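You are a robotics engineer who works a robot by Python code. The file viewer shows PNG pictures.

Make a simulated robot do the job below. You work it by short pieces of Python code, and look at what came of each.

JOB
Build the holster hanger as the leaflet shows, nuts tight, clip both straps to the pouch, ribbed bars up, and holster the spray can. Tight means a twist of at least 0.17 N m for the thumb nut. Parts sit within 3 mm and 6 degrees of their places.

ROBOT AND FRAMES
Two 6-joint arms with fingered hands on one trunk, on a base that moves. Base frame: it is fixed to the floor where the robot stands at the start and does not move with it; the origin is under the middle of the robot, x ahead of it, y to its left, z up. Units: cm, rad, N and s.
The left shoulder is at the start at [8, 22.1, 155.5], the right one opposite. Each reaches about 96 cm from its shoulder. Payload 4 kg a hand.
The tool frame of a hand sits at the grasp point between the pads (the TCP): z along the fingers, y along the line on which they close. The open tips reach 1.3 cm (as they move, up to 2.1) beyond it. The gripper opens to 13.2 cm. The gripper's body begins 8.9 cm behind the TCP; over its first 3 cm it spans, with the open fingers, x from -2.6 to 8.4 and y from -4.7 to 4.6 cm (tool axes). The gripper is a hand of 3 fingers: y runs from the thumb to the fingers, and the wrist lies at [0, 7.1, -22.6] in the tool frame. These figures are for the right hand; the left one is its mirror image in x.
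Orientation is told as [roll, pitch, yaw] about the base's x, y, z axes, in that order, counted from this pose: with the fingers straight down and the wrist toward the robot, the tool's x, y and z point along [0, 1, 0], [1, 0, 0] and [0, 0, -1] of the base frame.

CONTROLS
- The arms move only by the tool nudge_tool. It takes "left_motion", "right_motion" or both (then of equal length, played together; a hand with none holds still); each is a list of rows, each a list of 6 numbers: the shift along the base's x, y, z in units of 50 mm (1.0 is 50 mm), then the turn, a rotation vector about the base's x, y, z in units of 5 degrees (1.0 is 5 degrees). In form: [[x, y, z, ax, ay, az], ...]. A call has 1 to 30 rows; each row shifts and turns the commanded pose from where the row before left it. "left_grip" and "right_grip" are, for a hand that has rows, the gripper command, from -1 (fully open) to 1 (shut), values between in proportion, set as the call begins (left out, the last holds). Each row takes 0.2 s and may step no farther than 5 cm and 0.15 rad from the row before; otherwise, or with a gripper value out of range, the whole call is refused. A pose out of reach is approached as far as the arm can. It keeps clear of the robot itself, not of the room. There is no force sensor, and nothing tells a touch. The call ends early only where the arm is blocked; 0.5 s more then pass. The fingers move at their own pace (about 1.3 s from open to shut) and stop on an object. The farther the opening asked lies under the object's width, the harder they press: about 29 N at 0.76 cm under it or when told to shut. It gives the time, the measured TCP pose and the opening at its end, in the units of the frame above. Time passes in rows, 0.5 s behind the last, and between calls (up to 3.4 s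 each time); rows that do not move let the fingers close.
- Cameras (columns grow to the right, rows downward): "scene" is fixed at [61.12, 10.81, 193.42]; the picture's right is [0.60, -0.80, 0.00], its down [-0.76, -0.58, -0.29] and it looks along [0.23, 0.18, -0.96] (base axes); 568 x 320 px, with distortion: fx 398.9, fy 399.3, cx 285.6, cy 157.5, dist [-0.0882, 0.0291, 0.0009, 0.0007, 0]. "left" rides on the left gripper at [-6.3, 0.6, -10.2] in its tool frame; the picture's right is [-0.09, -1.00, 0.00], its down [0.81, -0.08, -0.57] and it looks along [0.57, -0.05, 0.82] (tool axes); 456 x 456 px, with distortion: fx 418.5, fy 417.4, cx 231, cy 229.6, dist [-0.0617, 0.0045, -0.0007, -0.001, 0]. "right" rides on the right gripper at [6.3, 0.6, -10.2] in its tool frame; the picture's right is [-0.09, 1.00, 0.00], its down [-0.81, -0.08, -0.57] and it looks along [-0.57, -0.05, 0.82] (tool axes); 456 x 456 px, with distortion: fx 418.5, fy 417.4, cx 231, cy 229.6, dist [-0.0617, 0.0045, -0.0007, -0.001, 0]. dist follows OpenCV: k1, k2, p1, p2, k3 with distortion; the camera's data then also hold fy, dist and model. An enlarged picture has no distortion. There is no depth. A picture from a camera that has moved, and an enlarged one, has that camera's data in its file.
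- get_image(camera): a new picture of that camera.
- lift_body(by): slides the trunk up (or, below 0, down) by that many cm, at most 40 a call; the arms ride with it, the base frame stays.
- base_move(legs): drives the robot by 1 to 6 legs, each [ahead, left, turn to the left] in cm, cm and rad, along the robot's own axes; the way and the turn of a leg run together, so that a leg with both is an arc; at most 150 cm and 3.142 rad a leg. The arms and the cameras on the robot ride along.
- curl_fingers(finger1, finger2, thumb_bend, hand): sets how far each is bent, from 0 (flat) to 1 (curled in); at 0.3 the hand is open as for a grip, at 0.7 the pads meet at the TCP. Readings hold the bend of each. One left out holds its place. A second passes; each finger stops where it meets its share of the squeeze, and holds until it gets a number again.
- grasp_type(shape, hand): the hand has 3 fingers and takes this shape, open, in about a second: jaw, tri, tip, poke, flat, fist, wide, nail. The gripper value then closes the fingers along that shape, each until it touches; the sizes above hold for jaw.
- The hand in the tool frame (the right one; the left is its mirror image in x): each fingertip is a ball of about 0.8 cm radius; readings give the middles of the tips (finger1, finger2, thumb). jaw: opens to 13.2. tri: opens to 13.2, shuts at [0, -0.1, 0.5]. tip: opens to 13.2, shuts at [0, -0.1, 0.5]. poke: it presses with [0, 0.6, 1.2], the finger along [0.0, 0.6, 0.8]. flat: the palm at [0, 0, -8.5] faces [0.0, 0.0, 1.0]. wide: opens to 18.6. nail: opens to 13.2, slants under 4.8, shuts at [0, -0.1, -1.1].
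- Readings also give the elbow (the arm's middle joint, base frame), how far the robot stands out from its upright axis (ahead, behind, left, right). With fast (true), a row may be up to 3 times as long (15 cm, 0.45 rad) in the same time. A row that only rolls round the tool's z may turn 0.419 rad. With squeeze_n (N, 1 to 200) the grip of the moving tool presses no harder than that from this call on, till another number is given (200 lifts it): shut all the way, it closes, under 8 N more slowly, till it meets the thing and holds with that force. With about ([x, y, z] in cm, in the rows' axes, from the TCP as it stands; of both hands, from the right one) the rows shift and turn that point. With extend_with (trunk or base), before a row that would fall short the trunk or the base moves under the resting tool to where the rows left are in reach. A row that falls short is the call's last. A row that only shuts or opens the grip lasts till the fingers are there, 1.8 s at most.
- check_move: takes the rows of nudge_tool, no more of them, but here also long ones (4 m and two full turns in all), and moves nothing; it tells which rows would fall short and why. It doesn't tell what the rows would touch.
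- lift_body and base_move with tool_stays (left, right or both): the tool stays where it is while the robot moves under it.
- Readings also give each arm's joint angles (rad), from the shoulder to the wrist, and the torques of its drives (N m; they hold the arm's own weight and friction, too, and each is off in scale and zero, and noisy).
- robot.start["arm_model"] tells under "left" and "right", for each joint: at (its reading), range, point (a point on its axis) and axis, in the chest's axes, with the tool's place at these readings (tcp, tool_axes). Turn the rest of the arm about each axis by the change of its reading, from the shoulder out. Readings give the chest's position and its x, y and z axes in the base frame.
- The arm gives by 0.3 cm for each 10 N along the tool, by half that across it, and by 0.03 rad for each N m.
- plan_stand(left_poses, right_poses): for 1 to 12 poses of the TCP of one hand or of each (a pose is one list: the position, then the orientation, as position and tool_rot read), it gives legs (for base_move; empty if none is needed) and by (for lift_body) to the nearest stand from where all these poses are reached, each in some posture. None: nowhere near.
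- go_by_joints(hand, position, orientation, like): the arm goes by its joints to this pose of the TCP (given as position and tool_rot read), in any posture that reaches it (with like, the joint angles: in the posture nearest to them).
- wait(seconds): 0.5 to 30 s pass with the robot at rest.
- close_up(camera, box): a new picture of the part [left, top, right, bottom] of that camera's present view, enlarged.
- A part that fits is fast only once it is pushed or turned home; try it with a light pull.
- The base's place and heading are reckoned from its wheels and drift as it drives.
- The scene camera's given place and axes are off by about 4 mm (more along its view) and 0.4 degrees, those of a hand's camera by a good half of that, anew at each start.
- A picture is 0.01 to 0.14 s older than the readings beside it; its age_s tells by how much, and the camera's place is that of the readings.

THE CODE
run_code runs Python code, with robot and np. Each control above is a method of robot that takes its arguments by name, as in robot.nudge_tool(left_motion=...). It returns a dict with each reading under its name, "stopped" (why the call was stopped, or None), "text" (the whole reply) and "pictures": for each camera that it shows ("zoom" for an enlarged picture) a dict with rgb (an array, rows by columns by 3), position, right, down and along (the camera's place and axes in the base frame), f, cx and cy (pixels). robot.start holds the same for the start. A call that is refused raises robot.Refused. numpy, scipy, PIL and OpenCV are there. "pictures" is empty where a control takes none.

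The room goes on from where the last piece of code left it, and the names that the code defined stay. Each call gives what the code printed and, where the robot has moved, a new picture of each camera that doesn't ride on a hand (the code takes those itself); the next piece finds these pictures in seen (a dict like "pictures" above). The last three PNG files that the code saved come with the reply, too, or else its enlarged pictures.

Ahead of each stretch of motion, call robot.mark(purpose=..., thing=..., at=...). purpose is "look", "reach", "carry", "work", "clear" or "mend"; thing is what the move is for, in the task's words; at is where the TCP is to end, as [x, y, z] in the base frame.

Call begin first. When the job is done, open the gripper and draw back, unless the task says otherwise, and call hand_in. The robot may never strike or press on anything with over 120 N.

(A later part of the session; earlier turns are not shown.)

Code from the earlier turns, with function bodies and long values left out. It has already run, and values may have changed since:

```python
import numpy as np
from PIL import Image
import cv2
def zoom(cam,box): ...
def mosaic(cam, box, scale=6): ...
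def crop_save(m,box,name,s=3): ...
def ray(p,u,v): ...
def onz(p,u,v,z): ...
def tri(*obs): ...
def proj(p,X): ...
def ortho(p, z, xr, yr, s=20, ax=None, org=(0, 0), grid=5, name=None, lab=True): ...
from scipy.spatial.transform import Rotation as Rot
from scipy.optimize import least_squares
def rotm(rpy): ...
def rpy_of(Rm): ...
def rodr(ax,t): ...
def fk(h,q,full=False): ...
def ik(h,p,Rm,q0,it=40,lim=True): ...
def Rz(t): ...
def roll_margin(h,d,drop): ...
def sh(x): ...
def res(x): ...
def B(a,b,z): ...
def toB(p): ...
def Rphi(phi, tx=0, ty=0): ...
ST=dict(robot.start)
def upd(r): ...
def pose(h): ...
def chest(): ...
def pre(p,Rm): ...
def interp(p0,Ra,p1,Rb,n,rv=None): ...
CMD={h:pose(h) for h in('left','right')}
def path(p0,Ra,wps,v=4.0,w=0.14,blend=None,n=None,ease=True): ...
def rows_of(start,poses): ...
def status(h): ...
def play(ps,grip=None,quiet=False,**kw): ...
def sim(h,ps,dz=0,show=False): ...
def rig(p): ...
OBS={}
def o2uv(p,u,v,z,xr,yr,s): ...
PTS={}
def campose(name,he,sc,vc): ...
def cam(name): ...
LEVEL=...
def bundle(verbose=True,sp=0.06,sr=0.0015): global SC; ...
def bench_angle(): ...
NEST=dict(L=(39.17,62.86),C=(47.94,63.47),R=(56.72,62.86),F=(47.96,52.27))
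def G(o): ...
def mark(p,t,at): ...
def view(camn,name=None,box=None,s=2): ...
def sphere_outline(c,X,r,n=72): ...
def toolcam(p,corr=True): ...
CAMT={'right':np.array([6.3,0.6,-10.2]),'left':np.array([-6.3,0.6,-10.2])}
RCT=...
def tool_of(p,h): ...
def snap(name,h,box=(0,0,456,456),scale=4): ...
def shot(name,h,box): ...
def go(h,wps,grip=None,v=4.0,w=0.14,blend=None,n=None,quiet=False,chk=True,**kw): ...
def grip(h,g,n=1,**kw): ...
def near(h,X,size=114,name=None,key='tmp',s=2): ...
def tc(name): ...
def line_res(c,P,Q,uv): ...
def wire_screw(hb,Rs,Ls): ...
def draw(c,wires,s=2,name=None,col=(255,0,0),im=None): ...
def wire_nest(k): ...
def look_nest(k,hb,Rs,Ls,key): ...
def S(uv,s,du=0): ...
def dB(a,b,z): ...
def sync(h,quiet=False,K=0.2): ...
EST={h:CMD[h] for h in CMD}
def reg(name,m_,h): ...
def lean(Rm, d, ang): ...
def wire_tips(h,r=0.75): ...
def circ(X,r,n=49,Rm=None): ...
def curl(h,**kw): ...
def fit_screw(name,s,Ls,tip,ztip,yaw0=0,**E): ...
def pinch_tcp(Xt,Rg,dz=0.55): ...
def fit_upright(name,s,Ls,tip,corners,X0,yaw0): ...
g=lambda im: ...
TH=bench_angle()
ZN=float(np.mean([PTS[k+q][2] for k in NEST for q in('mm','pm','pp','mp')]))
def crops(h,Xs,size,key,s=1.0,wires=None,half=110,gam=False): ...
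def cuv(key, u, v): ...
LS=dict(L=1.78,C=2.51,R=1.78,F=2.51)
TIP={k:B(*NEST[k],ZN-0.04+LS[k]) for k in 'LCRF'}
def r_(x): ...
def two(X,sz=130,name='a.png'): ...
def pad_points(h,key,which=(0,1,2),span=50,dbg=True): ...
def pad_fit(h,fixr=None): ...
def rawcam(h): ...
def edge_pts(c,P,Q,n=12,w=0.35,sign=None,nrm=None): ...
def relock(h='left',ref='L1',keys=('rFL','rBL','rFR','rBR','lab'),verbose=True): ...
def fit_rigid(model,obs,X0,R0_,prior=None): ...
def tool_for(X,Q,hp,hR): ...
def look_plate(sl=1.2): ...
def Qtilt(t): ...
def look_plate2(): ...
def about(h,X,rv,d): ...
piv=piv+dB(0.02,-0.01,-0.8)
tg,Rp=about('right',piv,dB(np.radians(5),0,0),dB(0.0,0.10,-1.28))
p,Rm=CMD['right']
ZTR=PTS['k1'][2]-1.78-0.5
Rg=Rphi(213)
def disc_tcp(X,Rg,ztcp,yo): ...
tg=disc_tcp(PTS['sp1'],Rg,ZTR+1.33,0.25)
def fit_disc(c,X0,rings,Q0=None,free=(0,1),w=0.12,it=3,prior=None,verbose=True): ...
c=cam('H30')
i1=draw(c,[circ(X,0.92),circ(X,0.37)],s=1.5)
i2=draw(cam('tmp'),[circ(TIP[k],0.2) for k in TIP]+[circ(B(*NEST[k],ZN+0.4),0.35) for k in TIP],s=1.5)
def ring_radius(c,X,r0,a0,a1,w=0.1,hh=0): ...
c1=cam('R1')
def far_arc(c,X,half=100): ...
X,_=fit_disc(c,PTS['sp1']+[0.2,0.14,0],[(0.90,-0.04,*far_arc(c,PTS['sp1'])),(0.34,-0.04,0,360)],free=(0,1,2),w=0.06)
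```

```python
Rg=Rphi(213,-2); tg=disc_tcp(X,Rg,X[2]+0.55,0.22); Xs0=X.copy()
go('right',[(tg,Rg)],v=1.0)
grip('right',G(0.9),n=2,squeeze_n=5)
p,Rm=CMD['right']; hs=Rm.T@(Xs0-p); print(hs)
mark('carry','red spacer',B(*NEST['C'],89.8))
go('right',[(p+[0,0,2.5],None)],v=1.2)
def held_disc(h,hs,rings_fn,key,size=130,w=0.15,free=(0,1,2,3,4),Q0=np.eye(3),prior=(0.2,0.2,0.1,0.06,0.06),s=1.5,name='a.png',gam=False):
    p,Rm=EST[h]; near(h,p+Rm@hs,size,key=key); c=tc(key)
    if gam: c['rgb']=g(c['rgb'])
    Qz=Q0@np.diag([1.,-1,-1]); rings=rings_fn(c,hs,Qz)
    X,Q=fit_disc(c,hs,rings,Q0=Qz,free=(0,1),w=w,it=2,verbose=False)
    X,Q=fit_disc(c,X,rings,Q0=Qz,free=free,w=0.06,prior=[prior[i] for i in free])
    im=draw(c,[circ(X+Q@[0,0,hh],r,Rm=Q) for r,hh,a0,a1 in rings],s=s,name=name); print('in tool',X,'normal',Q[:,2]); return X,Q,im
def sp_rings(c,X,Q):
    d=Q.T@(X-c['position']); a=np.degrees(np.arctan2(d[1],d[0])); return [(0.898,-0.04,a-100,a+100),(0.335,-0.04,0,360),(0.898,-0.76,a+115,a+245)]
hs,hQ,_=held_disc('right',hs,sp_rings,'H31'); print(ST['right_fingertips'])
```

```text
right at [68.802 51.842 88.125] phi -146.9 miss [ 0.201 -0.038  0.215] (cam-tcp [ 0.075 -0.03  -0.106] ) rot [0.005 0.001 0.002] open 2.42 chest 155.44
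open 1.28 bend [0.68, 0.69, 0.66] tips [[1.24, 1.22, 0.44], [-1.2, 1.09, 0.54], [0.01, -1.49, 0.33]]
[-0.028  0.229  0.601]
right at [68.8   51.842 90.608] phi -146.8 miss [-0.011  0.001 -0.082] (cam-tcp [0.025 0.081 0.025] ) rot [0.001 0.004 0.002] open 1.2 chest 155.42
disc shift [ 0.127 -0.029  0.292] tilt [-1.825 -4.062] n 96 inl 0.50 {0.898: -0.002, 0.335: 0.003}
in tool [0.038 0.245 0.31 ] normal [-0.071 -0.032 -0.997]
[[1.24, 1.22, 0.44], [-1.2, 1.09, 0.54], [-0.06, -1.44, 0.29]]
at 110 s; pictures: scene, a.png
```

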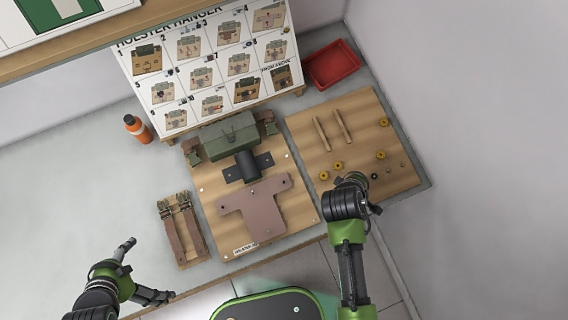

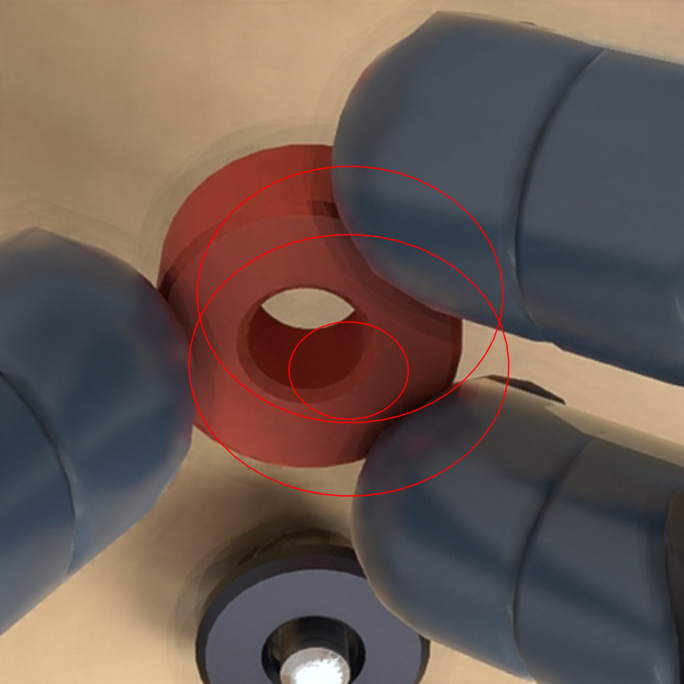

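```python
def finger_mask(h,C,P,rad=0.92):
    """tool frame; True where the sight line from C to P passes a finger"""
    fts=np.array(ST[h+'_fingertips']); hid=np.zeros(len(P),bool)
    for i,ft in enumerate(fts):
        for t in np.linspace(0,1.3,8):
            S_=ft+t*np.array([0,-1.6 if i==2 else 1.6,-1.9]); d=P-C; L_=np.linalg.norm(d,axis=1); d=d/L_[:,None]
            hid|=np.linalg.norm(np.cross(S_-C,d),axis=1)<rad+0.15*t
    return hid
def fit_rings(c,X0,Q0,rings,h=None,search=0.4,free=(0,1,2,3,4),prior=(1,1,0.15,0.08,0.08),verbose=True):
    im=cv2.GaussianBlur(c['rgb'].astype(np.float32),(0,0),1.0)
    gm=np.sqrt((cv2.Sobel(im,-1,1,0)**2+cv2.Sobel(im,-1,0,1)**2).sum(-1)); gm=cv2.GaussianBlur(np.sqrt(np.minimum(gm,150)),(0,0),2)
    rs=np.concatenate([[(r,hh,np.radians(a)) for a in np.arange(a0,a1,5)] for r,hh,a0,a1 in rings]); dirs=np.c_[np.cos(rs[:,2]),np.sin(rs[:,2]),0*rs[:,0]]
    loc=dirs*rs[:,:1]+np.outer(rs[:,1],[0,0,1]); H_,W_=gm.shape
    def vis(P):
        uv=proj(c,P); ok=(uv.min(1)>3)&(uv[:,0]<W_-4)&(uv[:,1]<H_-4)
        return ok if h is None else ok&~finger_mask(h,c['position'],P)
    best=(-1,None)
    for dx in np.arange(-search,search+1e-6,0.025):
        for dy in np.arange(-search,search+1e-6,0.025):
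            P=X0+(loc+[dx,dy,0])@Q0.T; ok=vis(P)
            if ok.sum()<15: continue
            uv=proj(c,P[ok]).round().astype(int); sc=gm[uv[:,1],uv[:,0]].sum()/ok.sum()**0.8
            if sc>best[0]: best=(sc,(dx,dy))
    x=np.r_[best[1],0,0,0]; fr=list(free)
    def pose_(x): return X0+Q0@x[:3],Q0@Rot.from_rotvec([x[3],x[4],0]).as_matrix()
    for ww in (0.07,0.05,0.035):
        X,Q=pose_(x); ok=vis(X+loc@Q.T); E=[]
        for l,d,(r,hh,a) in zip(loc[ok],dirs[ok],rs[ok]):
            uv=proj(c,X+(l+np.outer(np.linspace(-ww,ww,41),d))@Q.T).astype(np.float32)
            gr=np.linalg.norm(np.gradient(cv2.remap(im,uv[None,:,0],uv[None,:,1],cv2.INTER_LINEAR)[0],axis=0),axis=1); j=np.argmax(gr)
            if 0<j<40: E.append((r,hh,ray(c,*uv[j])[1]))
        D=np.array([e[2] for e in E]);rr=np.array([e[0] for e in E]);hh=np.array([e[1] for e in E])
        def r_(y):
            xx=x.copy(); xx[fr]=y; X,Q=pose_(xx); o=(c['position']-X)@Q; d=D@Q; P=o+d*((hh-o[2])/d[:,2])[:,None]
            return np.r_[(np.linalg.norm(P[:,:2],axis=1)-rr)/0.012,y/np.array(prior)[fr]*2]
        so=least_squares(r_,x[fr],loss='cauchy'); x[fr]=so.x
    res=so.fun[:len(E)]*0.012
    if verbose: print('rings shift',x[:3],'tilt',np.degrees(x[3:]),'n',len(E),'inl %.2f'%np.mean(abs(res)<0.02),[round(float(np.median(res[(rr==r)&(hh==h_)])),3) if ((rr==r)&(hh==h_)).any() else None for r,h_,_,_ in rings])
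    return pose_(x)
QZ=np.diag([1.,-1,-1])
def held_disc(h,hs,rings_fn,key,size=130,Q0=QZ,s=1.5,name='a.png',gam=False,new=True,**kw):
    if new: p,Rm=EST[h]; near(h,p+Rm@hs,size,key=key)
    c=tc(key)
    if gam: c['rgb']=g(c['rgb'])
    rings=rings_fn(c,hs,Q0); X,Q=fit_rings(c,hs,Q0,rings,h=h,**kw)
    im=draw(c,[circ(X+Q@[0,0,hh],r,Rm=Q) for r,hh,a0,a1 in rings],s=s,name=name); print('in tool',X,'normal',Q[:,2]); return X,Q,im
def sp_rings(c,X,Q):
    d=Q.T@(X-c['position']); a=np.degrees(np.arctan2(d[1],d[0])); return [(0.898,-0.04,a-90,a+90),(0.335,-0.04,a+100,a+260),(0.898,-0.76,a+115,a+245),(0.335,-0.76,a-35,a+35)]
hs,hQ,_=held_disc('right',np.array([0,0.1,0.55]),sp_rings,'H31',new=False,s=1.2)
```

```text
rings shift [ 0.01   0.097 -0.213] tilt [-1.211  0.969] n 75 inl 0.99 [-0.003, 0.0, 0.001, 0.003]
in tool [0.01  0.003 0.763] normal [ 0.017 -0.021 -1.   ]
at 110 s; pictures: a.png
```

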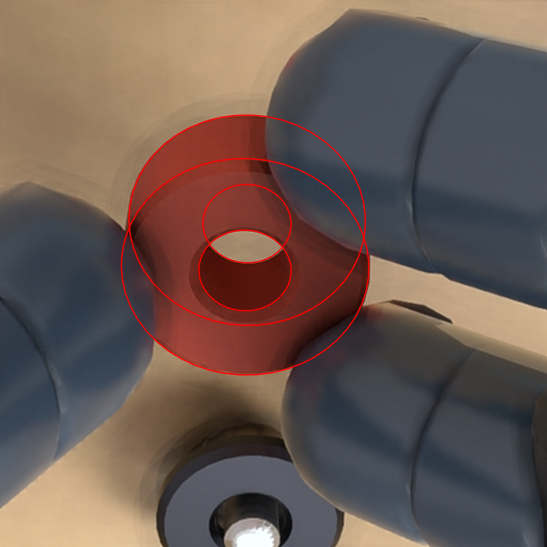

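```python
def upright(Rm,n):   # turn the tool so that the held normal n (tool frame) points straight up
    v=Rm@n; ax=np.cross(v,[0,0,1.]); s_=np.linalg.norm(ax)
    return Rm if s_<1e-6 else rodr(ax/s_,np.arcsin(s_))@Rm
for k in TIP: TIP[k][2]=ZN+0.08+LS[k]
Rp=upright(Rphi(188),hQ[:,2]); hbot=hs-0.8*hQ[:,2]
tg=TIP['C']+[0,0,2.0]-Rp@hbot
go('right',[(B(62,56,94.5),Rphi(198)),(tg+dB(1,-0.7,0.6),Rp),(tg,Rp,1.5)])
def sight(h,k,key,size=130,name='a.png',s=1.3,extra=None):
    near(h,TIP[k],size,key=key); c=cam(key)
    if k in 'LR': c['rgb']=g(c['rgb'])
    X,_=fit_rings(c,TIP[k],np.eye(3),[(0.2,0,0,360),(0.3,-0.11,*(np.array(far_arc(c,TIP[k],0))+[50,130])),(0.3,-0.11,*(np.array(far_arc(c,TIP[k],0))-[130,50]))],free=(0,1),search=0.35)
    print('tip seen off by',toB(X-TIP[k])); return X,draw(c,[circ(X,0.2),circ(X-[0,0,X[2]-ZN-0.4],0.355)]+(extra or []),s=s,name=name)
hs,hQ,i1=held_disc('right',hs,sp_rings,'H32',Q0=hQ,s=1.3,search=0.15)
Xt,i2=sight('right','C','H33')
Image.fromarray(np.hstack([i1,i2])).save('a.png')
```

```text
sim right rows 9 worst 0.00 margin 0.31 jump 0.16 q [-0.476  0.251  0.     1.325 -0.712 -1.693 -1.469]
right at [47.808 63.544 94.181] phi -171.9 miss [-0.001  0.032 -0.009] (cam-tcp [ 0.051 -0.065 -0.132] ) rot [-0.004 -0.002  0.002] open 1.2 chest 155.33
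rings shift [ 0. -0. -0.] tilt [-0. -0.] n 73 inl 0.99 [-0.011, 0.005, 0.004, -0.01]
in tool [0.01  0.003 0.763] normal [ 0.017 -0.021 -1.   ]
rings shift [-0.063 -0.202  0.   ] tilt [0. 0.] n 90 inl 0.60 [0.004, -0.004, -0.004]
tip seen off by [ 0.043 -0.207  0.   ]
at 112 s; pictures: scene, a.png
```

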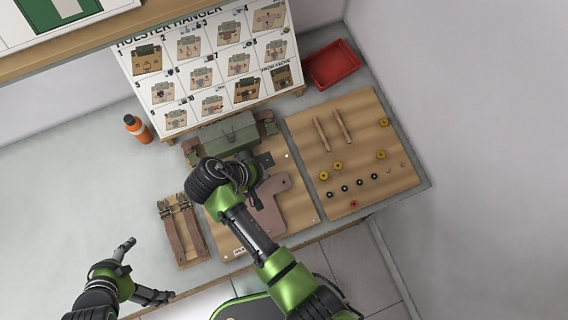

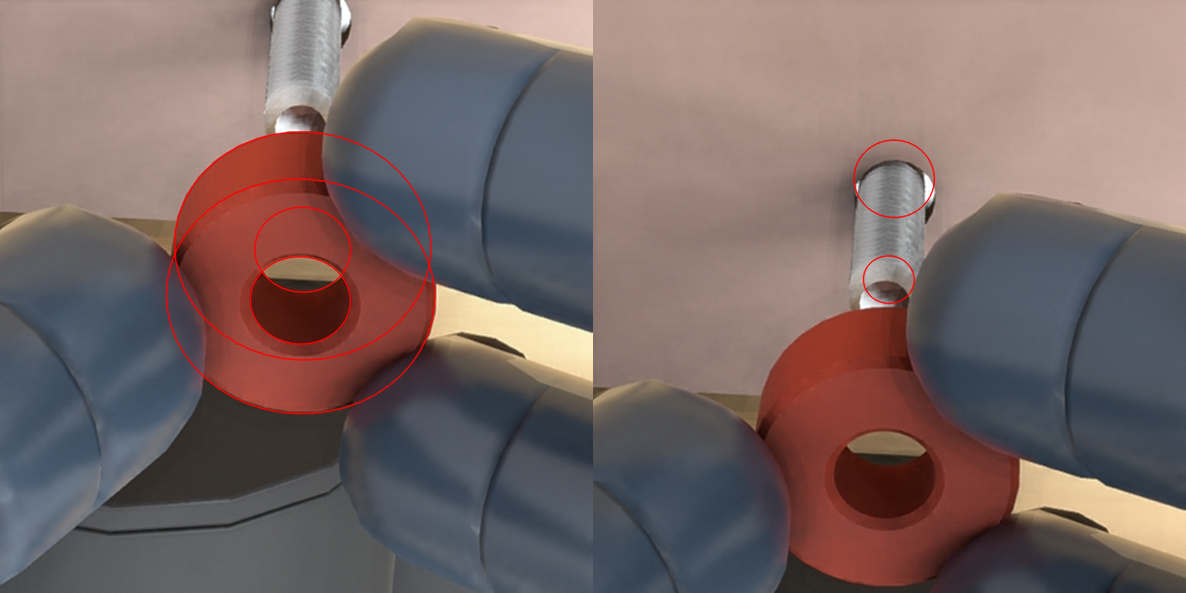

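```python
_ls=least_squares
def least_squares(f,x0,**kw):
    x0=np.array(x0,float)
    return _ls(f,x0+(1.0 if False else 0),**kw) if np.linalg.norm(x0)>0.05 else (lambda s_:(s_.__setitem__('x',s_.x-1),s_)[1])(_ls(lambda y:f(y-1),x0+1,**kw))
Xt=onz(cam('H33'),*S((886,304),1.3,593),TIP['C'][2]); print(toB(Xt-TIP['C']))
p,Rm=CMD['right']; tg=Xt+[0,0,0.25]-Rm@hbot
go('right',[(tg,Rm)],v=1.0)
def side(h,k,hs,hQ,rings_fn,s=1.3,size=130,name='a.png'):
    o='left' if h=='right' else 'right'
    sync(o,True,K=0); EST[o]=CMD[o]
    if o=='left': relock(keys=('rFL','rBL','lab'),verbose=False)
    p,Rm=EST[h]; X=p+Rm@hs; Q=Rm@hQ; W=[circ(X+Q@[0,0,hh],r,Rm=Q) for r,hh,a0,a1 in rings_fn(tc('H32'),hs,hQ)]; T=[circ(TIP[k],0.2),circ(B(*NEST[k],ZN+0.4),0.355)]
    near(h,X,size,key='tmp'); c=cam('tmp'); c['rgb']=g(c['rgb']); i1=draw(c,T,s=s,col=(0,255,0),im=draw(c,W,s=s))
    near(o,TIP[k],60,key='tmp2'); c=cam('tmp2'); c['rgb']=g(c['rgb']); i2=draw(c,T,s=s,col=(0,255,0),im=draw(c,W,s=s))
    Image.fromarray(np.hstack([i1,i2])).save(name)
side('right','C',hs,hQ,sp_rings)
```

```text
[0.051 0.003 0.   ]
right at [47.848 63.548 92.422] phi -171.9 miss [-0.053  0.029 -0.054] (cam-tcp [ 0.14   0.103 -0.061] ) rot [-0.003  0.001  0.002] open 1.2 chest 155.33
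at 113 s; pictures: scene, a.png
```

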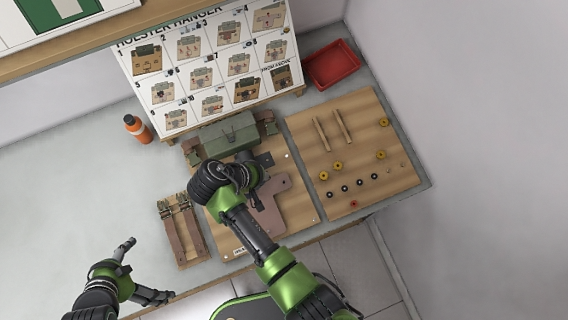

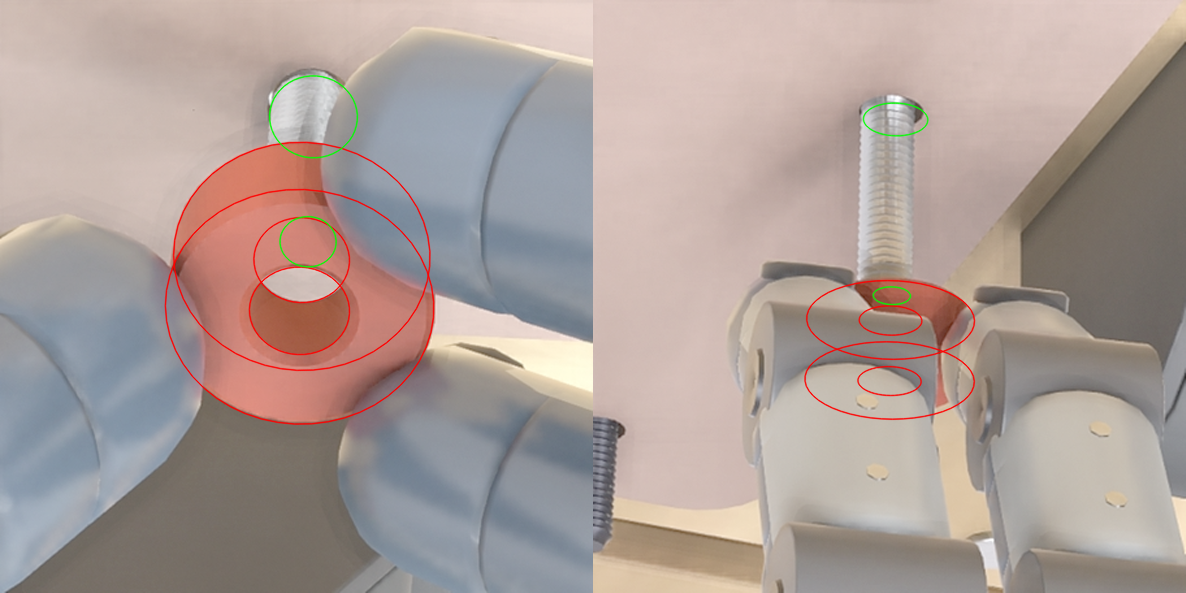

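```python
p,Rm=CMD['right']
go('right',[(p+dB(0,-0.04,-0.2),None,0.3),(p+dB(0,-0.04,-1.1),None,0.5)],blend=0)
side('right','C',hs,hQ,sp_rings,s=1.1)
```

```text
right at [47.842 63.505 91.316] phi -171.8 miss [-0.028 -0.017 -0.03 ] (cam-tcp [ 0.254  0.036 -0.056] ) rot [-0.003 -0.     0.002] open 1.2 chest 155.33
at 114 s; pictures: scene, a.png
```

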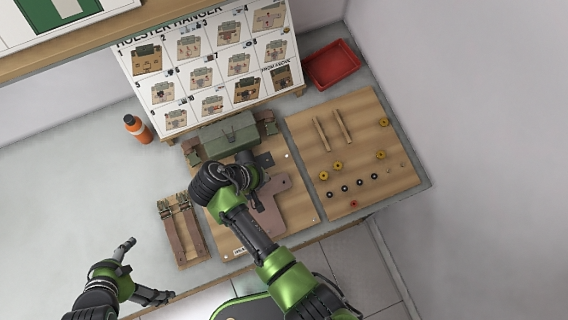

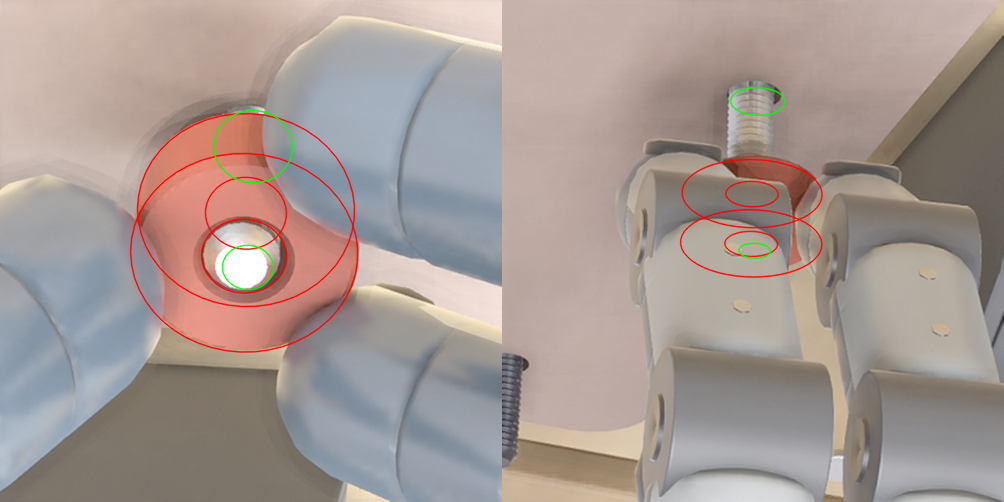

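```python
p,Rm=CMD['right']
go('right',[(p+dB(0,0,-1.27),None,0.7)],blend=0)
p,Rm=CMD['right']
mark('clear','red spacer',p+[0,0,3.5]); grip('right',G(2.4))
Rg=Rphi(192,-2); tg=disc_tcp(PTS['sp2'],Rg,PTS['sp2'][2]+0.55,0.15)
mark('reach','second red spacer',tg)
go('right',[(p+dB(0,-0.1,3.6),None,2.5),(tg+dB(-3,1,5),Rg),(tg+[0,0,2.0],Rg,2)])
def part_at(h,X0,rings_fn,key,size=130,gam=False,**kw):
    near(h,X0,size,key=key); p,Rm=EST[h]; c=tc(key)
    if gam: c['rgb']=g(c['rgb'])
    Xt_=Rm.T@(X0-p); Q0=Rm.T; rings=rings_fn(c,Xt_,Q0)
    X,Q=fit_rings(c,Xt_,Q0,rings,h=h,free=(0,1,2),**kw); Xw=p+Rm@X; print('part off map by',toB(Xw-X0))
    return Xw,draw(c,[circ(X+Q@[0,0,hh],r,Rm=Q) for r,hh,a0,a1 in rings],s=1.1)
X,i1=part_at('right',PTS['sp2'],lambda c,X,Q:sp_rings(c,X,Q)[:3],'H34')
near('left',B(47.8,60,89.0),130,key='tmp'); i2=draw(cam('tmp'),[],s=1.1)
Image.fromarray(np.hstack([i1,i2])).save('a.png')
```

```text
right at [47.82  63.509 90.072] phi -171.8 miss [-0.11   0.024  0.131] (cam-tcp [ 0.034  0.108 -0.026] ) rot [-0.001  0.     0.001] open 1.19 chest 155.33
open 2.52 bend [0.63, 0.63, 0.62] tips [[1.22, 2.02, 0.49], [-1.2, 1.92, 0.56], [-0.01, -2.07, 0.33]]
sim right rows 12 worst 0.01 margin 0.34 jump 0.10 q [ 0.183 -0.123  0.     1.66  -0.588 -1.205 -2.023]
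right at [71.927 50.364 90.019] phi -168.1 miss [-0.035  0.122  0.016] (cam-tcp [ 0.002  0.084 -0.038] ) rot [ 0.001 -0.003 -0.   ] open 2.54 chest 155.37
rings shift [ 0.145 -0.029  0.036] tilt [0. 0.] n 94 inl 0.97 [0.002, 0.005, -0.004]
part off map by [0.141 0.045 0.036]
at 120 s; pictures: scene, a.png
```

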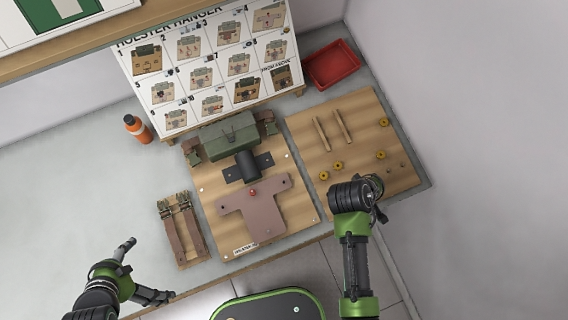

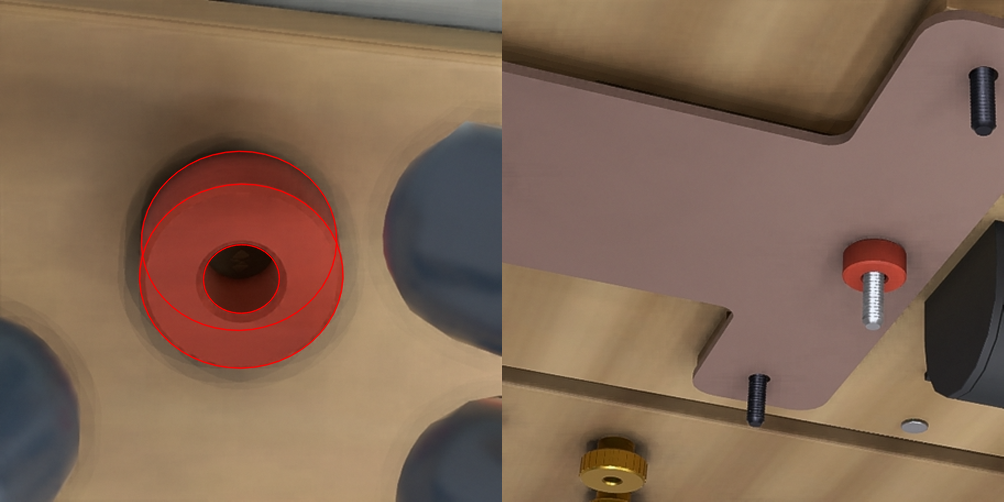

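```python
tg=disc_tcp(X,Rg,X[2]+0.62,0.08); Xs0=X.copy()
go('right',[(tg,Rg)],v=1.0)
grip('right',G(0.9),n=2,squeeze_n=5)
p,Rm=CMD['right']
hs,hQ,i1=held_disc('right',np.array([0,0.05,0.7]),sp_rings,'H35',s=1.1,search=0.3,name='a.png')
```

```text
right at [72.002 50.375 88.164] phi -168.1 miss [-0.024  0.025  0.215] (cam-tcp [ 0.105 -0.017 -0.028] ) rot [ 0.004 -0.005 -0.002] open 2.4 chest 155.37
open 1.28 bend [0.68, 0.67, 0.66] tips [[1.18, 1.19, 0.54], [-1.17, 1.25, 0.43], [0.0, -1.42, 0.28]]
rings shift [-0.027 -0.022 -0.047] tilt [2.144 1.677] n 78 inl 0.99 [-0.003, 0.0, 0.002, 0.004]
in tool [-0.027  0.072  0.747] normal [ 0.029  0.037 -0.999]
at 122 s; pictures: scene, a.png
```

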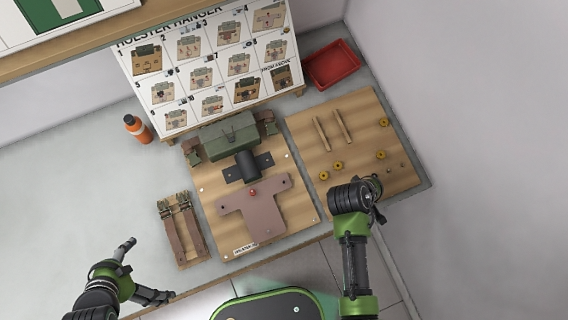

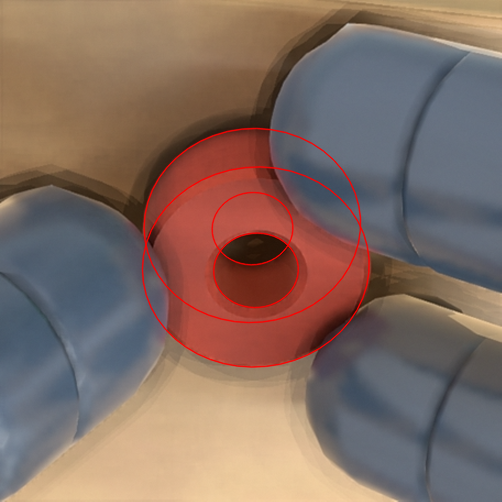

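```python
CMD['right']=(CMD['right'][0]-[0,0,0.04],CMD['right'][1]); p,Rm=CMD['right']
Rp=upright(Rphi(185),hQ[:,2]); hbot=hs-0.8*hQ[:,2]; tg=TIP['F']+[0,0,2.3]-Rp@hbot
mark('carry','second red spacer',B(*NEST['F'],90.0))
go('right',[(p+[0,0,2.5],None,1.5),(B(62,51.5,94.6),Rp),(tg+dB(1,0,0.3),Rp),(tg,Rp,1.5)])
hs,hQ,i1=held_disc('right',hs,sp_rings,'H32',Q0=hQ,s=1.1,search=0.15)
def sight(h,k,key,size=110,s=1.3,name='a.png',wires=None):
    near(h,TIP[k],size,key=key); c=cam(key); c['rgb']=g(c['rgb']) if k in 'LR' else c['rgb']
    print('map tip at',(proj(c,TIP[k])+.5)*s-.5)
    return draw(c,[circ(TIP[k],0.2),circ(B(*NEST[k],ZN+0.4),0.355)]+(wires or []),s=s,name=name,col=(0,255,0))
sight('right','F','H33');
```

```text
sim right rows 10 worst 0.01 margin 0.18 jump 0.13 q [-0.524 -0.038  0.     1.7   -0.652 -1.825 -1.443]
right at [47.923 52.293 94.454] phi -175.1 miss [-0.105  0.095 -0.054] (cam-tcp [-0.009 -0.019 -0.058] ) rot [ 0.003  0.002 -0.002] open 1.19 chest 155.41
rings shift [ 0.002 -0.046 -0.063] tilt [-0.294 -2.501] n 76 inl 1.00 [-0.005, 0.0, 0.001, 0.004]
in tool [-0.026  0.116  0.812] normal [-0.014  0.032 -0.999]
map tip at [317.697 315.321]
at 125 s; pictures: scene, a.png
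```

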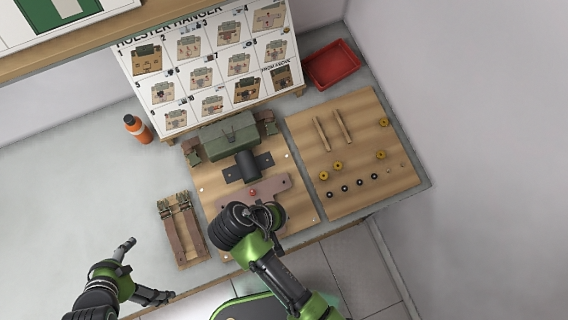

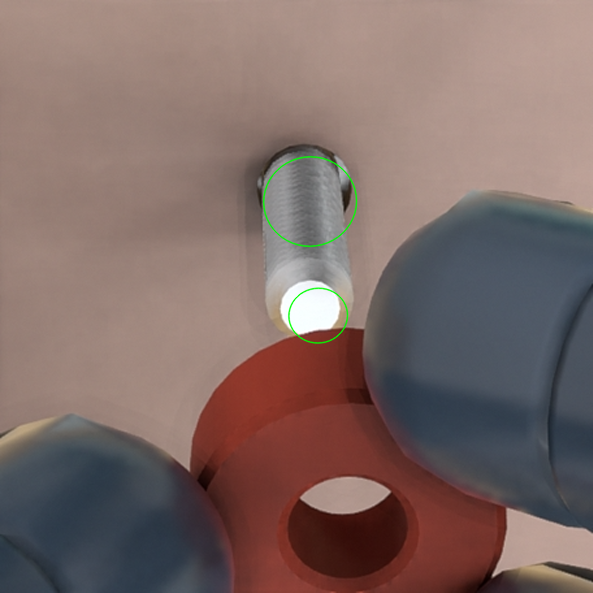

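```python
Xt=onz(cam('H33'),*S((310,308),1.3),TIP['F'][2]); print(toB(Xt-TIP['F']))
hbot=hs-0.8*hQ[:,2]; p,Rm=CMD['right']; Rp=upright(Rm,hQ[:,2]); tg=Xt-Rp@hbot
go('right',[(tg+[0,0,0.3],Rp,1.0),(tg+[0,0,-0.1],Rp,0.25),(tg+[0,0,-0.85],Rp,0.5)],blend=0)
side('right','F',hs,hQ,sp_rings,s=1.0)
```

```text
[ 0.052 -0.055  0.   ]
sim right rows 6 worst 0.00 margin 0.21 jump 0.03 q [-0.531 -0.061  0.     1.634 -0.651 -1.725 -1.356]
right at [48.02  52.199 91.377] phi -174.9 miss [-0.099  0.045 -0.003] (cam-tcp [0.021 0.073 0.089] ) rot [ 0.003  0.002 -0.   ] open 1.2 chest 155.41
at 127 s; pictures: scene, a.png
```

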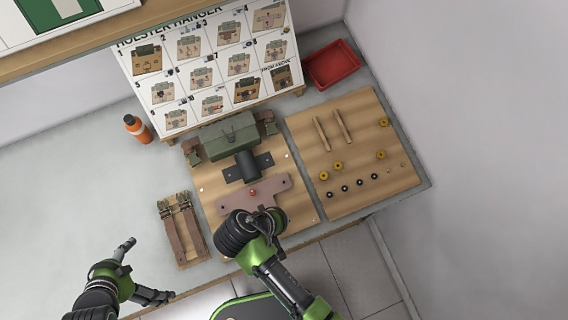

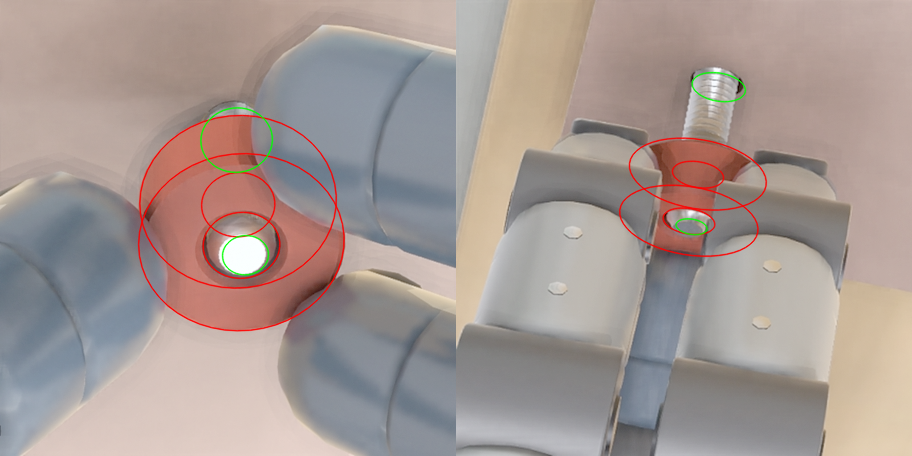

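```python
p,Rm=CMD['right']
go('right',[(p+dB(0,0,-1.25),None,0.7)],blend=0)
p,Rm=CMD['right']
mark('clear','second red spacer',p+[0,0,3.5]); grip('right',G(3.2))
def lookat(h,C,T,roll):
    al=(T-C)/np.linalg.norm(T-C); rt=np.cross([0,0,1.],al); rt/=np.linalg.norm(rt); dn=np.cross(al,rt)
    Rc=np.c_[rt,dn,al]@Rz(np.radians(roll)); Rt=Rc@RCT[h].T; return C-Rt@CAMT[h],Rt
for roll in (-40,-20,0,20,40):
    t_,Rt=lookat('right',B(74,45,108),B(48,58,90),roll); print(roll,toB(t_),'wrist',toB(t_+Rt@[0,7.1,-22.6]),end=' ')
    sim('right',path(p,Rm,[(p+[0,0,4],None),(t_,Rt)]))
print({k:toB(PTS[k]) for k in('hoL','hoR')})
cL=cam('L1'); cR0=cam('REF')
ortho(cR0,PTS['hoL'][2],(41,58),(64,78),s=50,ax=TH,grid=1,name='a.png');
```

```text
right at [48.032 52.189 90.115] phi -175.0 miss [ 0.06  -0.054 -0.061] (cam-tcp [ 0.124  0.046 -0.068] ) rot [0.002 0.    0.001] open 1.17 chest 155.45
open 3.31 bend [0.61, 0.61, 0.6] tips [[1.21, 2.38, 0.64], [-1.18, 2.4, 0.56], [-0.07, -2.59, 0.4]]
-40 [ 65.336  49.842 101.248] wrist [ 71.32   31.835 115.43 ] sim right rows 15 worst 28.43 margin 0.00 jump 0.63 q [ 0.783 -0.259  0.     1.957  1.25  -1.247 -3.002]
-20 [ 65.303  49.629 101.142] wrist [ 70.393  34.886 118.973] sim right rows 13 worst 18.41 margin 0.00 jump 0.39 q [ 0.626 -0.319  0.     2.053  0.899 -1.111 -3.002]
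0 [ 65.22   49.407 101.103] wrist [ 70.532  38.842 121.629] sim right rows 11 worst 7.83 margin 0.00 jump 0.32 q [ 0.497 -0.288  0.     2.067  0.553 -1.165 -3.002]
20 [ 65.096  49.203 101.134] wrist [ 71.72   43.224 123.078] sim right rows 10 worst 0.01 margin 0.01 jump 0.26 q [ 0.435 -0.182  0.     2.011  0.331 -1.378 -2.991]
40 [ 64.947  49.042 101.232] wrist [ 73.814  47.506 123.145] sim right rows 9 worst 0.01 margin 0.27 jump 0.24 q [ 0.413 -0.057  0.     1.889  0.217 -1.615 -2.73 ]
{'hoL': array([43.671, 70.811, 87.358]), 'hoR': array([54.872, 70.818, 87.358])}
at 129 s; pictures: scene, a.png
```

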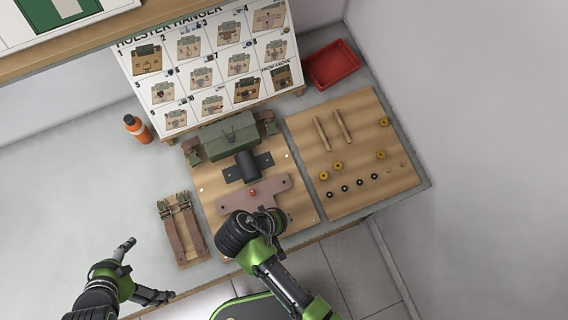

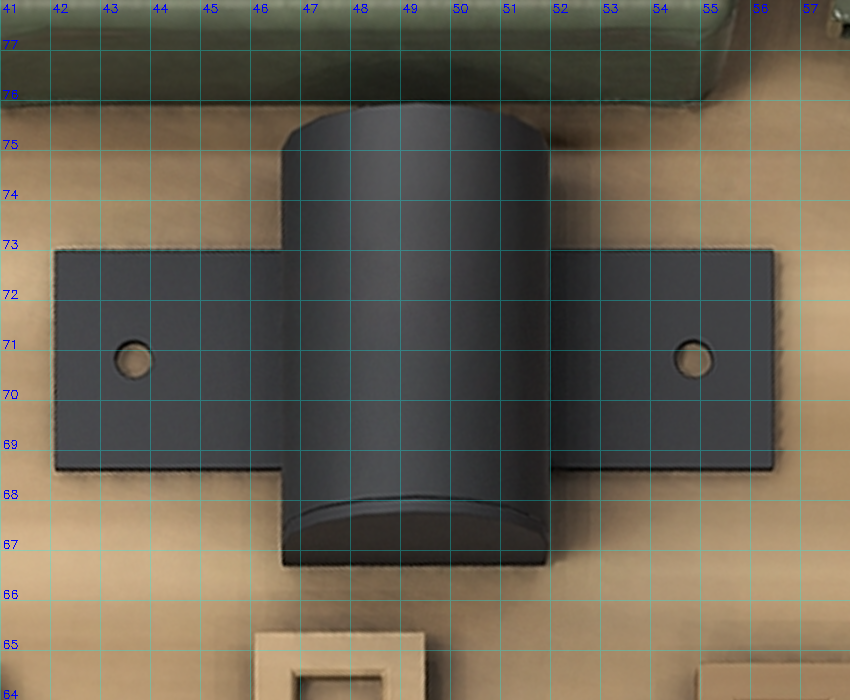

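```python
t_,Rt=lookat('right',B(75,45,107),B(48,58,90),40)
mark('clear','second red spacer',t_)
go('right',[(p+[0,0,4],None,2.5),(t_,Rt)],grip=G(9))
HC=(PTS['hoL']+PTS['hoR'])/2
Rg=Rphi(180); tg=HC+dB(0,-0.2,0); tg[2]=101
cp,cR=chest(); q1,e=ik('left',cR.T@(tg-cp),cR.T@Rg,[0,0.5,0,1,0.5,-1.2,2.2],200); print(q1,e)
q0=np.array(ST['left_joint angles'])
for t in np.linspace(0,1,11):
    x,Rx=fk('left',q0+(q1-q0)*t); x=cp+cR@x; Rx=cR@Rx
    print(toB(x).round(1),'lowest',min((x+Rx@np.array(q))[2] for q in([0,8.2,1.3],[0,-8.4,1.3],[-8.4,0,-9])).round(1))
```

```text
sim right rows 10 worst 0.01 margin 0.23 jump 0.23 q [ 0.451 -0.044  0.     1.847  0.265 -1.603 -2.776]
right at [ 65.666  49.023 100.616] phi -132.0 miss [ 0.028  0.039 -0.006] (cam-tcp [0.081 0.208 0.024] ) rot [0.    0.003 0.002] open 8.81 chest 155.28
[-0.434  0.474  0.     1.199  0.582 -1.278  2.129] 2.314568618732679e-05
[ 20.2  52.2 104.2] lowest 103.0
[ 26.7  55.7 104.4] lowest 101.4
[ 31.8  60.  105.6] lowest 100.5
[ 35.4  65.1 107.1] lowest 100.0
[ 37.5  70.2 107.8] lowest 99.6
[ 38.7  74.7 107.4] lowest 99.0
[ 39.5  77.8 105.8] lowest 98.3
[ 40.7  79.  103.4] lowest 97.8
[ 42.5  77.9 101.3] lowest 97.6
[ 45.4  74.9 100.2] lowest 98.1
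[ 49.3  70.6 101. ] lowest 99.7
at 132 s; pictures: scene
```

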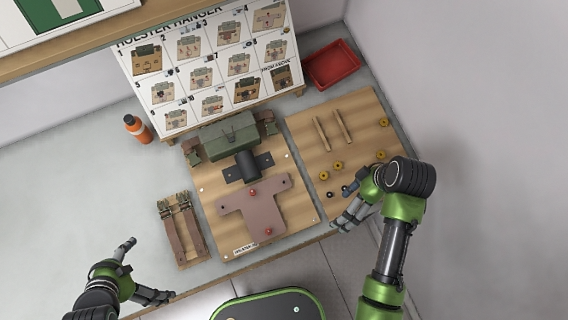

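```python
tg0=B(44,62,102); q1,e=ik('left',cR.T@(tg0-cp),cR.T@Rg,q1,200)
hov=HC+dB(0,-0.2,0); hov[2]=93.6
mark('reach','holster',hov-[0,0,4.5])
r=upd(robot.go_by_joints(hand='left',position=[float(x) for x in tg0],orientation=[float(x) for x in rpy_of(Rg)],like=[float(x) for x in q1])); print(r['stopped'])
CMD['left']=(tg0,Rg); sync('left',K=0.3)
go('left',[(hov+[0,0,2],Rg),(hov,Rg,2)],grip=G(6.4))
sync('right',K=0)
def marked(name,keys,out,s=1.0,half=60,per=8,gam=False):
    c=cam(name); ims=[]; ks=[]
    for k in keys:
        uv=proj(c,PTS[k])
        if min(uv)<5 or uv[0]>c['rgb'].shape[1]-5 or uv[1]>c['rgb'].shape[0]-5: continue
        ks.append((k,uv.round(1)))
    im=(g(c['rgb']) if gam else c['rgb']).copy()
    for k,uv in ks: cv2.drawMarker(im,(int(round(uv[0])),int(round(uv[1]))),(0,255,0),cv2.MARKER_CROSS,7,1)
    Image.fromarray(im).save(out); print(ks)
snap('L2','left',box=(0,60,456,456),scale=2.5); marked('L2',['hoL','hoR','rBL','rBR','rFL','rFR','lb1','lb2','lb3','lb4'],'a.png',gam=True)
snap('R3','right',box=(60,60,400,400),scale=3); marked('R3',['hoL','hoR','rBL','rBR','rFL','rFR','lb1','lb2','lb3','lb4'],'b.png')
print(ST['left_fingertips'])
```

```text
None
left at [ 44.03   61.989 102.001] phi -179.9 miss [ 0.1   -0.038  0.003] (cam-tcp [-0.046  0.06   0.046] ) rot [ 0.001 -0.     0.001] open 13.2 chest 155.37
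sim left rows 6 worst 0.01 margin 0.63 jump 0.19 q [-0.434  0.498  0.     0.943  0.637 -1.086  1.985]
left at [49.276 70.653 93.581] phi -179.9 miss [ 0.026  0.189 -0.095] (cam-tcp [0.096 0.003 0.091] ) rot [0.001 0.    0.001] open 6.09 chest 155.37
right at [ 65.666  49.023 100.616] phi -132.1 miss [ 0.002 -0.008 -0.055] (cam-tcp [-0.022  0.119 -0.078] ) rot [-0.001 -0.002  0.002] open 8.81 chest 155.37
[('hoL', array([246. , 137.8])), ('hoR', array([906.3, 198.2])), ('rFL', array([  7.1, 817.3])), ('rFR', array([898.9, 867.6])), ('lb1', array([ 91.5, 833.3])), ('lb2', array([ 82. , 803.9])), ('lb3', array([338.4, 818. ])), ('lb4', array([341.3, 847.2]))]
[('hoL', array([353.3, 738.3])), ('hoR', array([ 70.7, 770.8])), ('rBL', array([512.2, 702.5])), ('rFL', array([814.2, 326.5])), ('rFR', array([244. ,  88.9])), ('lb1', array([798.4, 297. ])), ('lb2', array([772.6, 329.8])), ('lb3', array([663.9, 288.4])), ('lb4', array([692.3, 249.6]))]
[[-1.18, 3.93, 0.51], [1.16, 3.95, 0.51], [-0.04, -3.88, 0.47]]
at 140 s; pictures: scene, a.png, b.png
```

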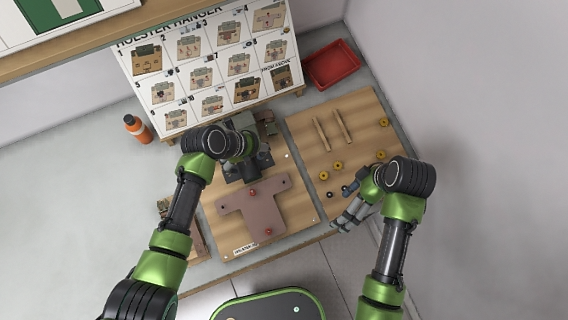

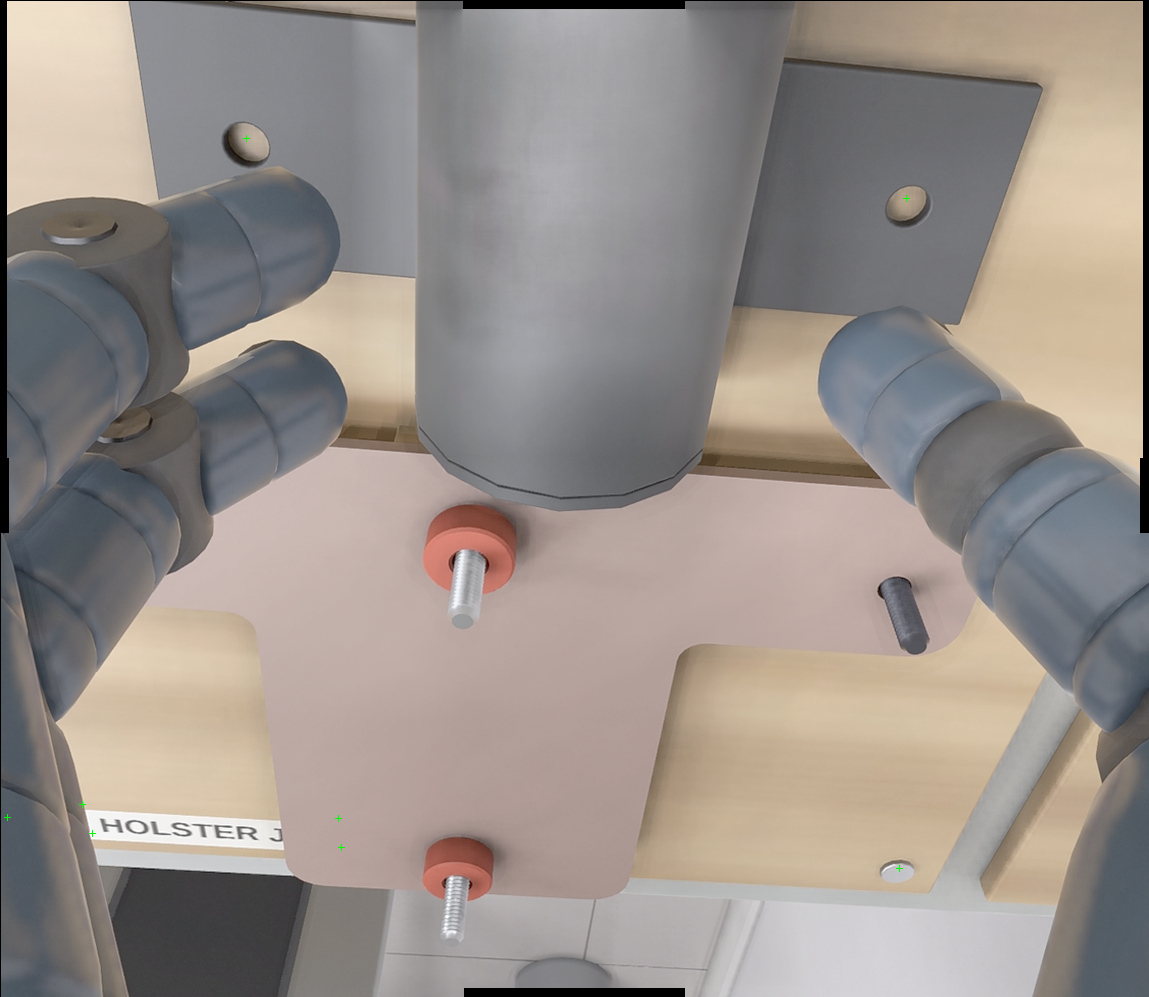

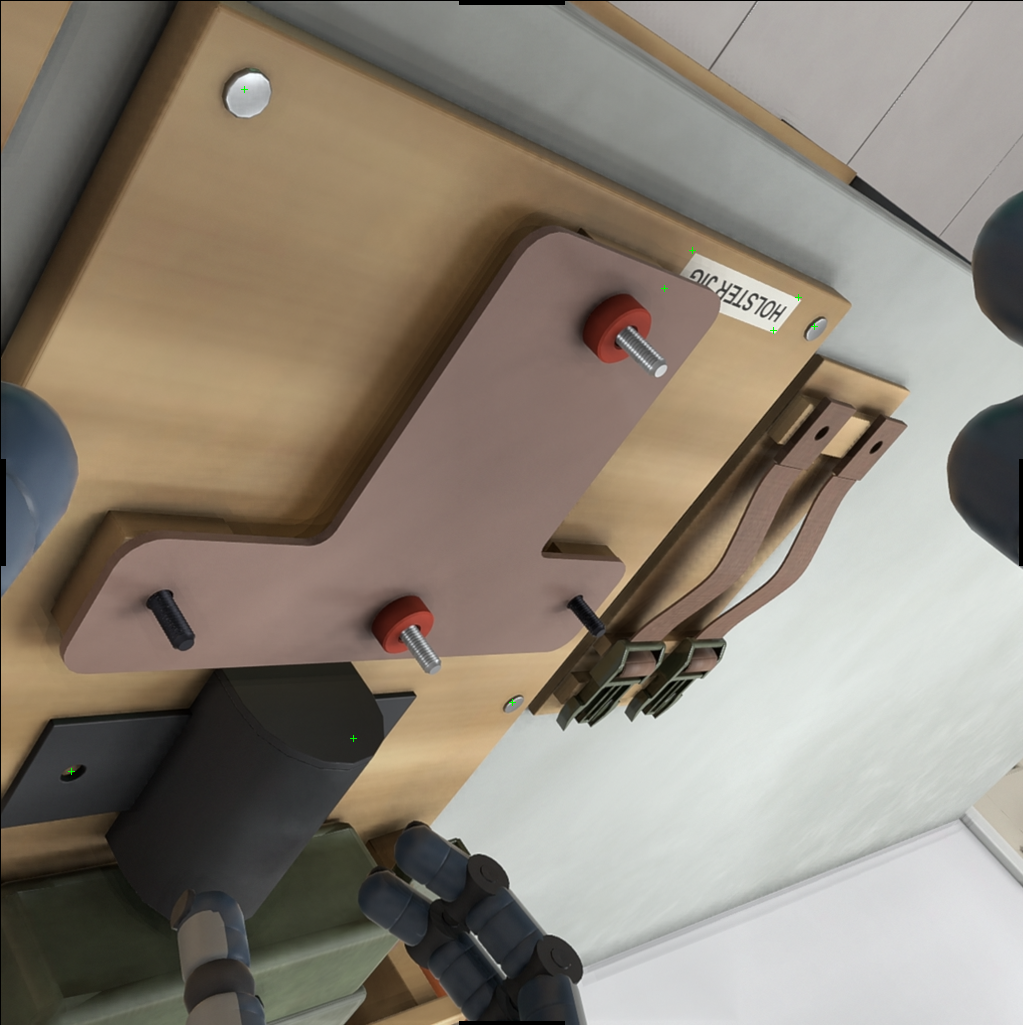

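```python
OBS['L2']=dict(hoL=(246,145),hoR=(908,206),rFR=(896.5,872),tC=(462,621.5),tF=(451.5,938.5),tR=(915,647))
OBS['R3']=dict(rFR=(247.5,94.5),rFL=(816,328),rBL=(513,704),hoR=(72.5,773),lb1=(799,299),lb2=(774,332),lb4=(694,253),tC=(433.5,668),tF=(661,371),tR=(186,644),tL=(600.5,631),tab2=(821.5,433),tab1=(876,447.5))
snap('S3','scene',box=(205,170,300,245),scale=6); c=cam('S3'); OBS['S3']={}
for k in 'CRF':
    X,_=fit_rings(c,TIP[k],np.eye(3),[(0.2,0,0,360)],free=(0,1),search=0.1); OBS['S3']['t'+k]=tuple(proj(c,X)); PTS['t'+k]=TIP[k].copy()
OBS['S3']['tL']=tuple(proj(c,TIP['L'])); PTS['tL']=TIP['L'].copy()
LEVEL+= [['tC','tF'],['tL','tR']]
bundle(sp=0.1); TH=bench_angle()
def remap():
    global ZN
    for k in NEST: NEST[k]=tuple(float(x) for x in np.round(toB(np.mean([PTS[k+q] for q in('mm','pm','pp','mp')],0))[:2],3)); TIP[k]=PTS['t'+k].copy()
    ZN=float(np.mean([PTS[k+q][2] for k in NEST for q in('mm','pm','pp','mp')])); print(NEST,ZN,np.degrees(TH),{k:toB(TIP[k]) for k in TIP},toB(PTS['hoL']),toB(PTS['hoR']))
remap()
```

```text
rings shift [-0.019  0.028  0.   ] tilt [0. 0.] n 55 inl 0.62 [0.013]
rings shift [0.065 0.023 0.   ] tilt [0. 0.] n 60 inl 0.57 [0.015]
rings shift [-0.025 -0.006  0.   ] tilt [0. 0.] n 55 inl 0.65 [-0.003]
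scene [-0.496  1.072  0.102 -0.003  0.001  0.024] 
HE {'left': array([-0.212,  0.017, -0.044, -0.002,  0.002, -0.   ]), 'right': array([ 0.163,  0.034, -0.007,  0.003, -0.002,  0.003])}
L1 rms 0.53 [-0.014  0.     0.052  0.001  0.001 -0.001] {}
R1 rms 0.57 [-0.03   0.031 -0.046  0.001 -0.     0.   ] {}
S1 rms 0.50 None {}
REF rms 0.26 None {}
R2 rms 0.25 [-0.009  0.03  -0.088 -0.     0.    -0.   ] {}
H2 rms 1.04 [-0.038 -0.011  0.061  0.     0.    -0.001] {}
H3 rms 0.49 [ 0.049 -0.046  0.094 -0.     0.    -0.   ] {}
H4 rms 1.07 [ 0.023  0.021 -0.092 -0.    -0.     0.001] {}
H13 rms 0.29 [-0.001  0.001 -0.019 -0.    -0.     0.   ] {}
H14 rms 0.46 [ 0.02  -0.055  0.052  0.     0.    -0.   ] {}
H19 rms 0.12 [-0.     0.009  0.011  0.     0.    -0.   ] {}
H21 rms 1.12 [-0.002  0.022  0.02  -0.    -0.    -0.   ] {}
H24 rms 0.20 [-0.023  0.008  0.012  0.     0.    -0.   ] {}
L2 rms 0.87 [ 0.024  0.046 -0.042 -0.001  0.001  0.001] {}
R3 rms 0.85 [ 0.003 -0.06  -0.02  -0.    -0.001  0.   ] {}
S3 rms 0.70 None {}
{'L': (39.014, 62.849), 'C': (47.81, 63.458), 'R': (56.62, 62.843), 'F': (47.823, 52.222)} 88.0517119855409 -28.931151404913667 {'L': array([39.016, 62.798, 89.976]), 'C': array([47.788, 63.418, 90.686]), 'R': array([56.639, 62.821, 89.982]), 'F': array([47.819, 52.191, 90.68 ])} [43.669 70.768 87.368] [54.888 70.789 87.372]
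at 140 s; pictures: 587_zoom.png, 588_zoom.png, 589_zoom.png
```

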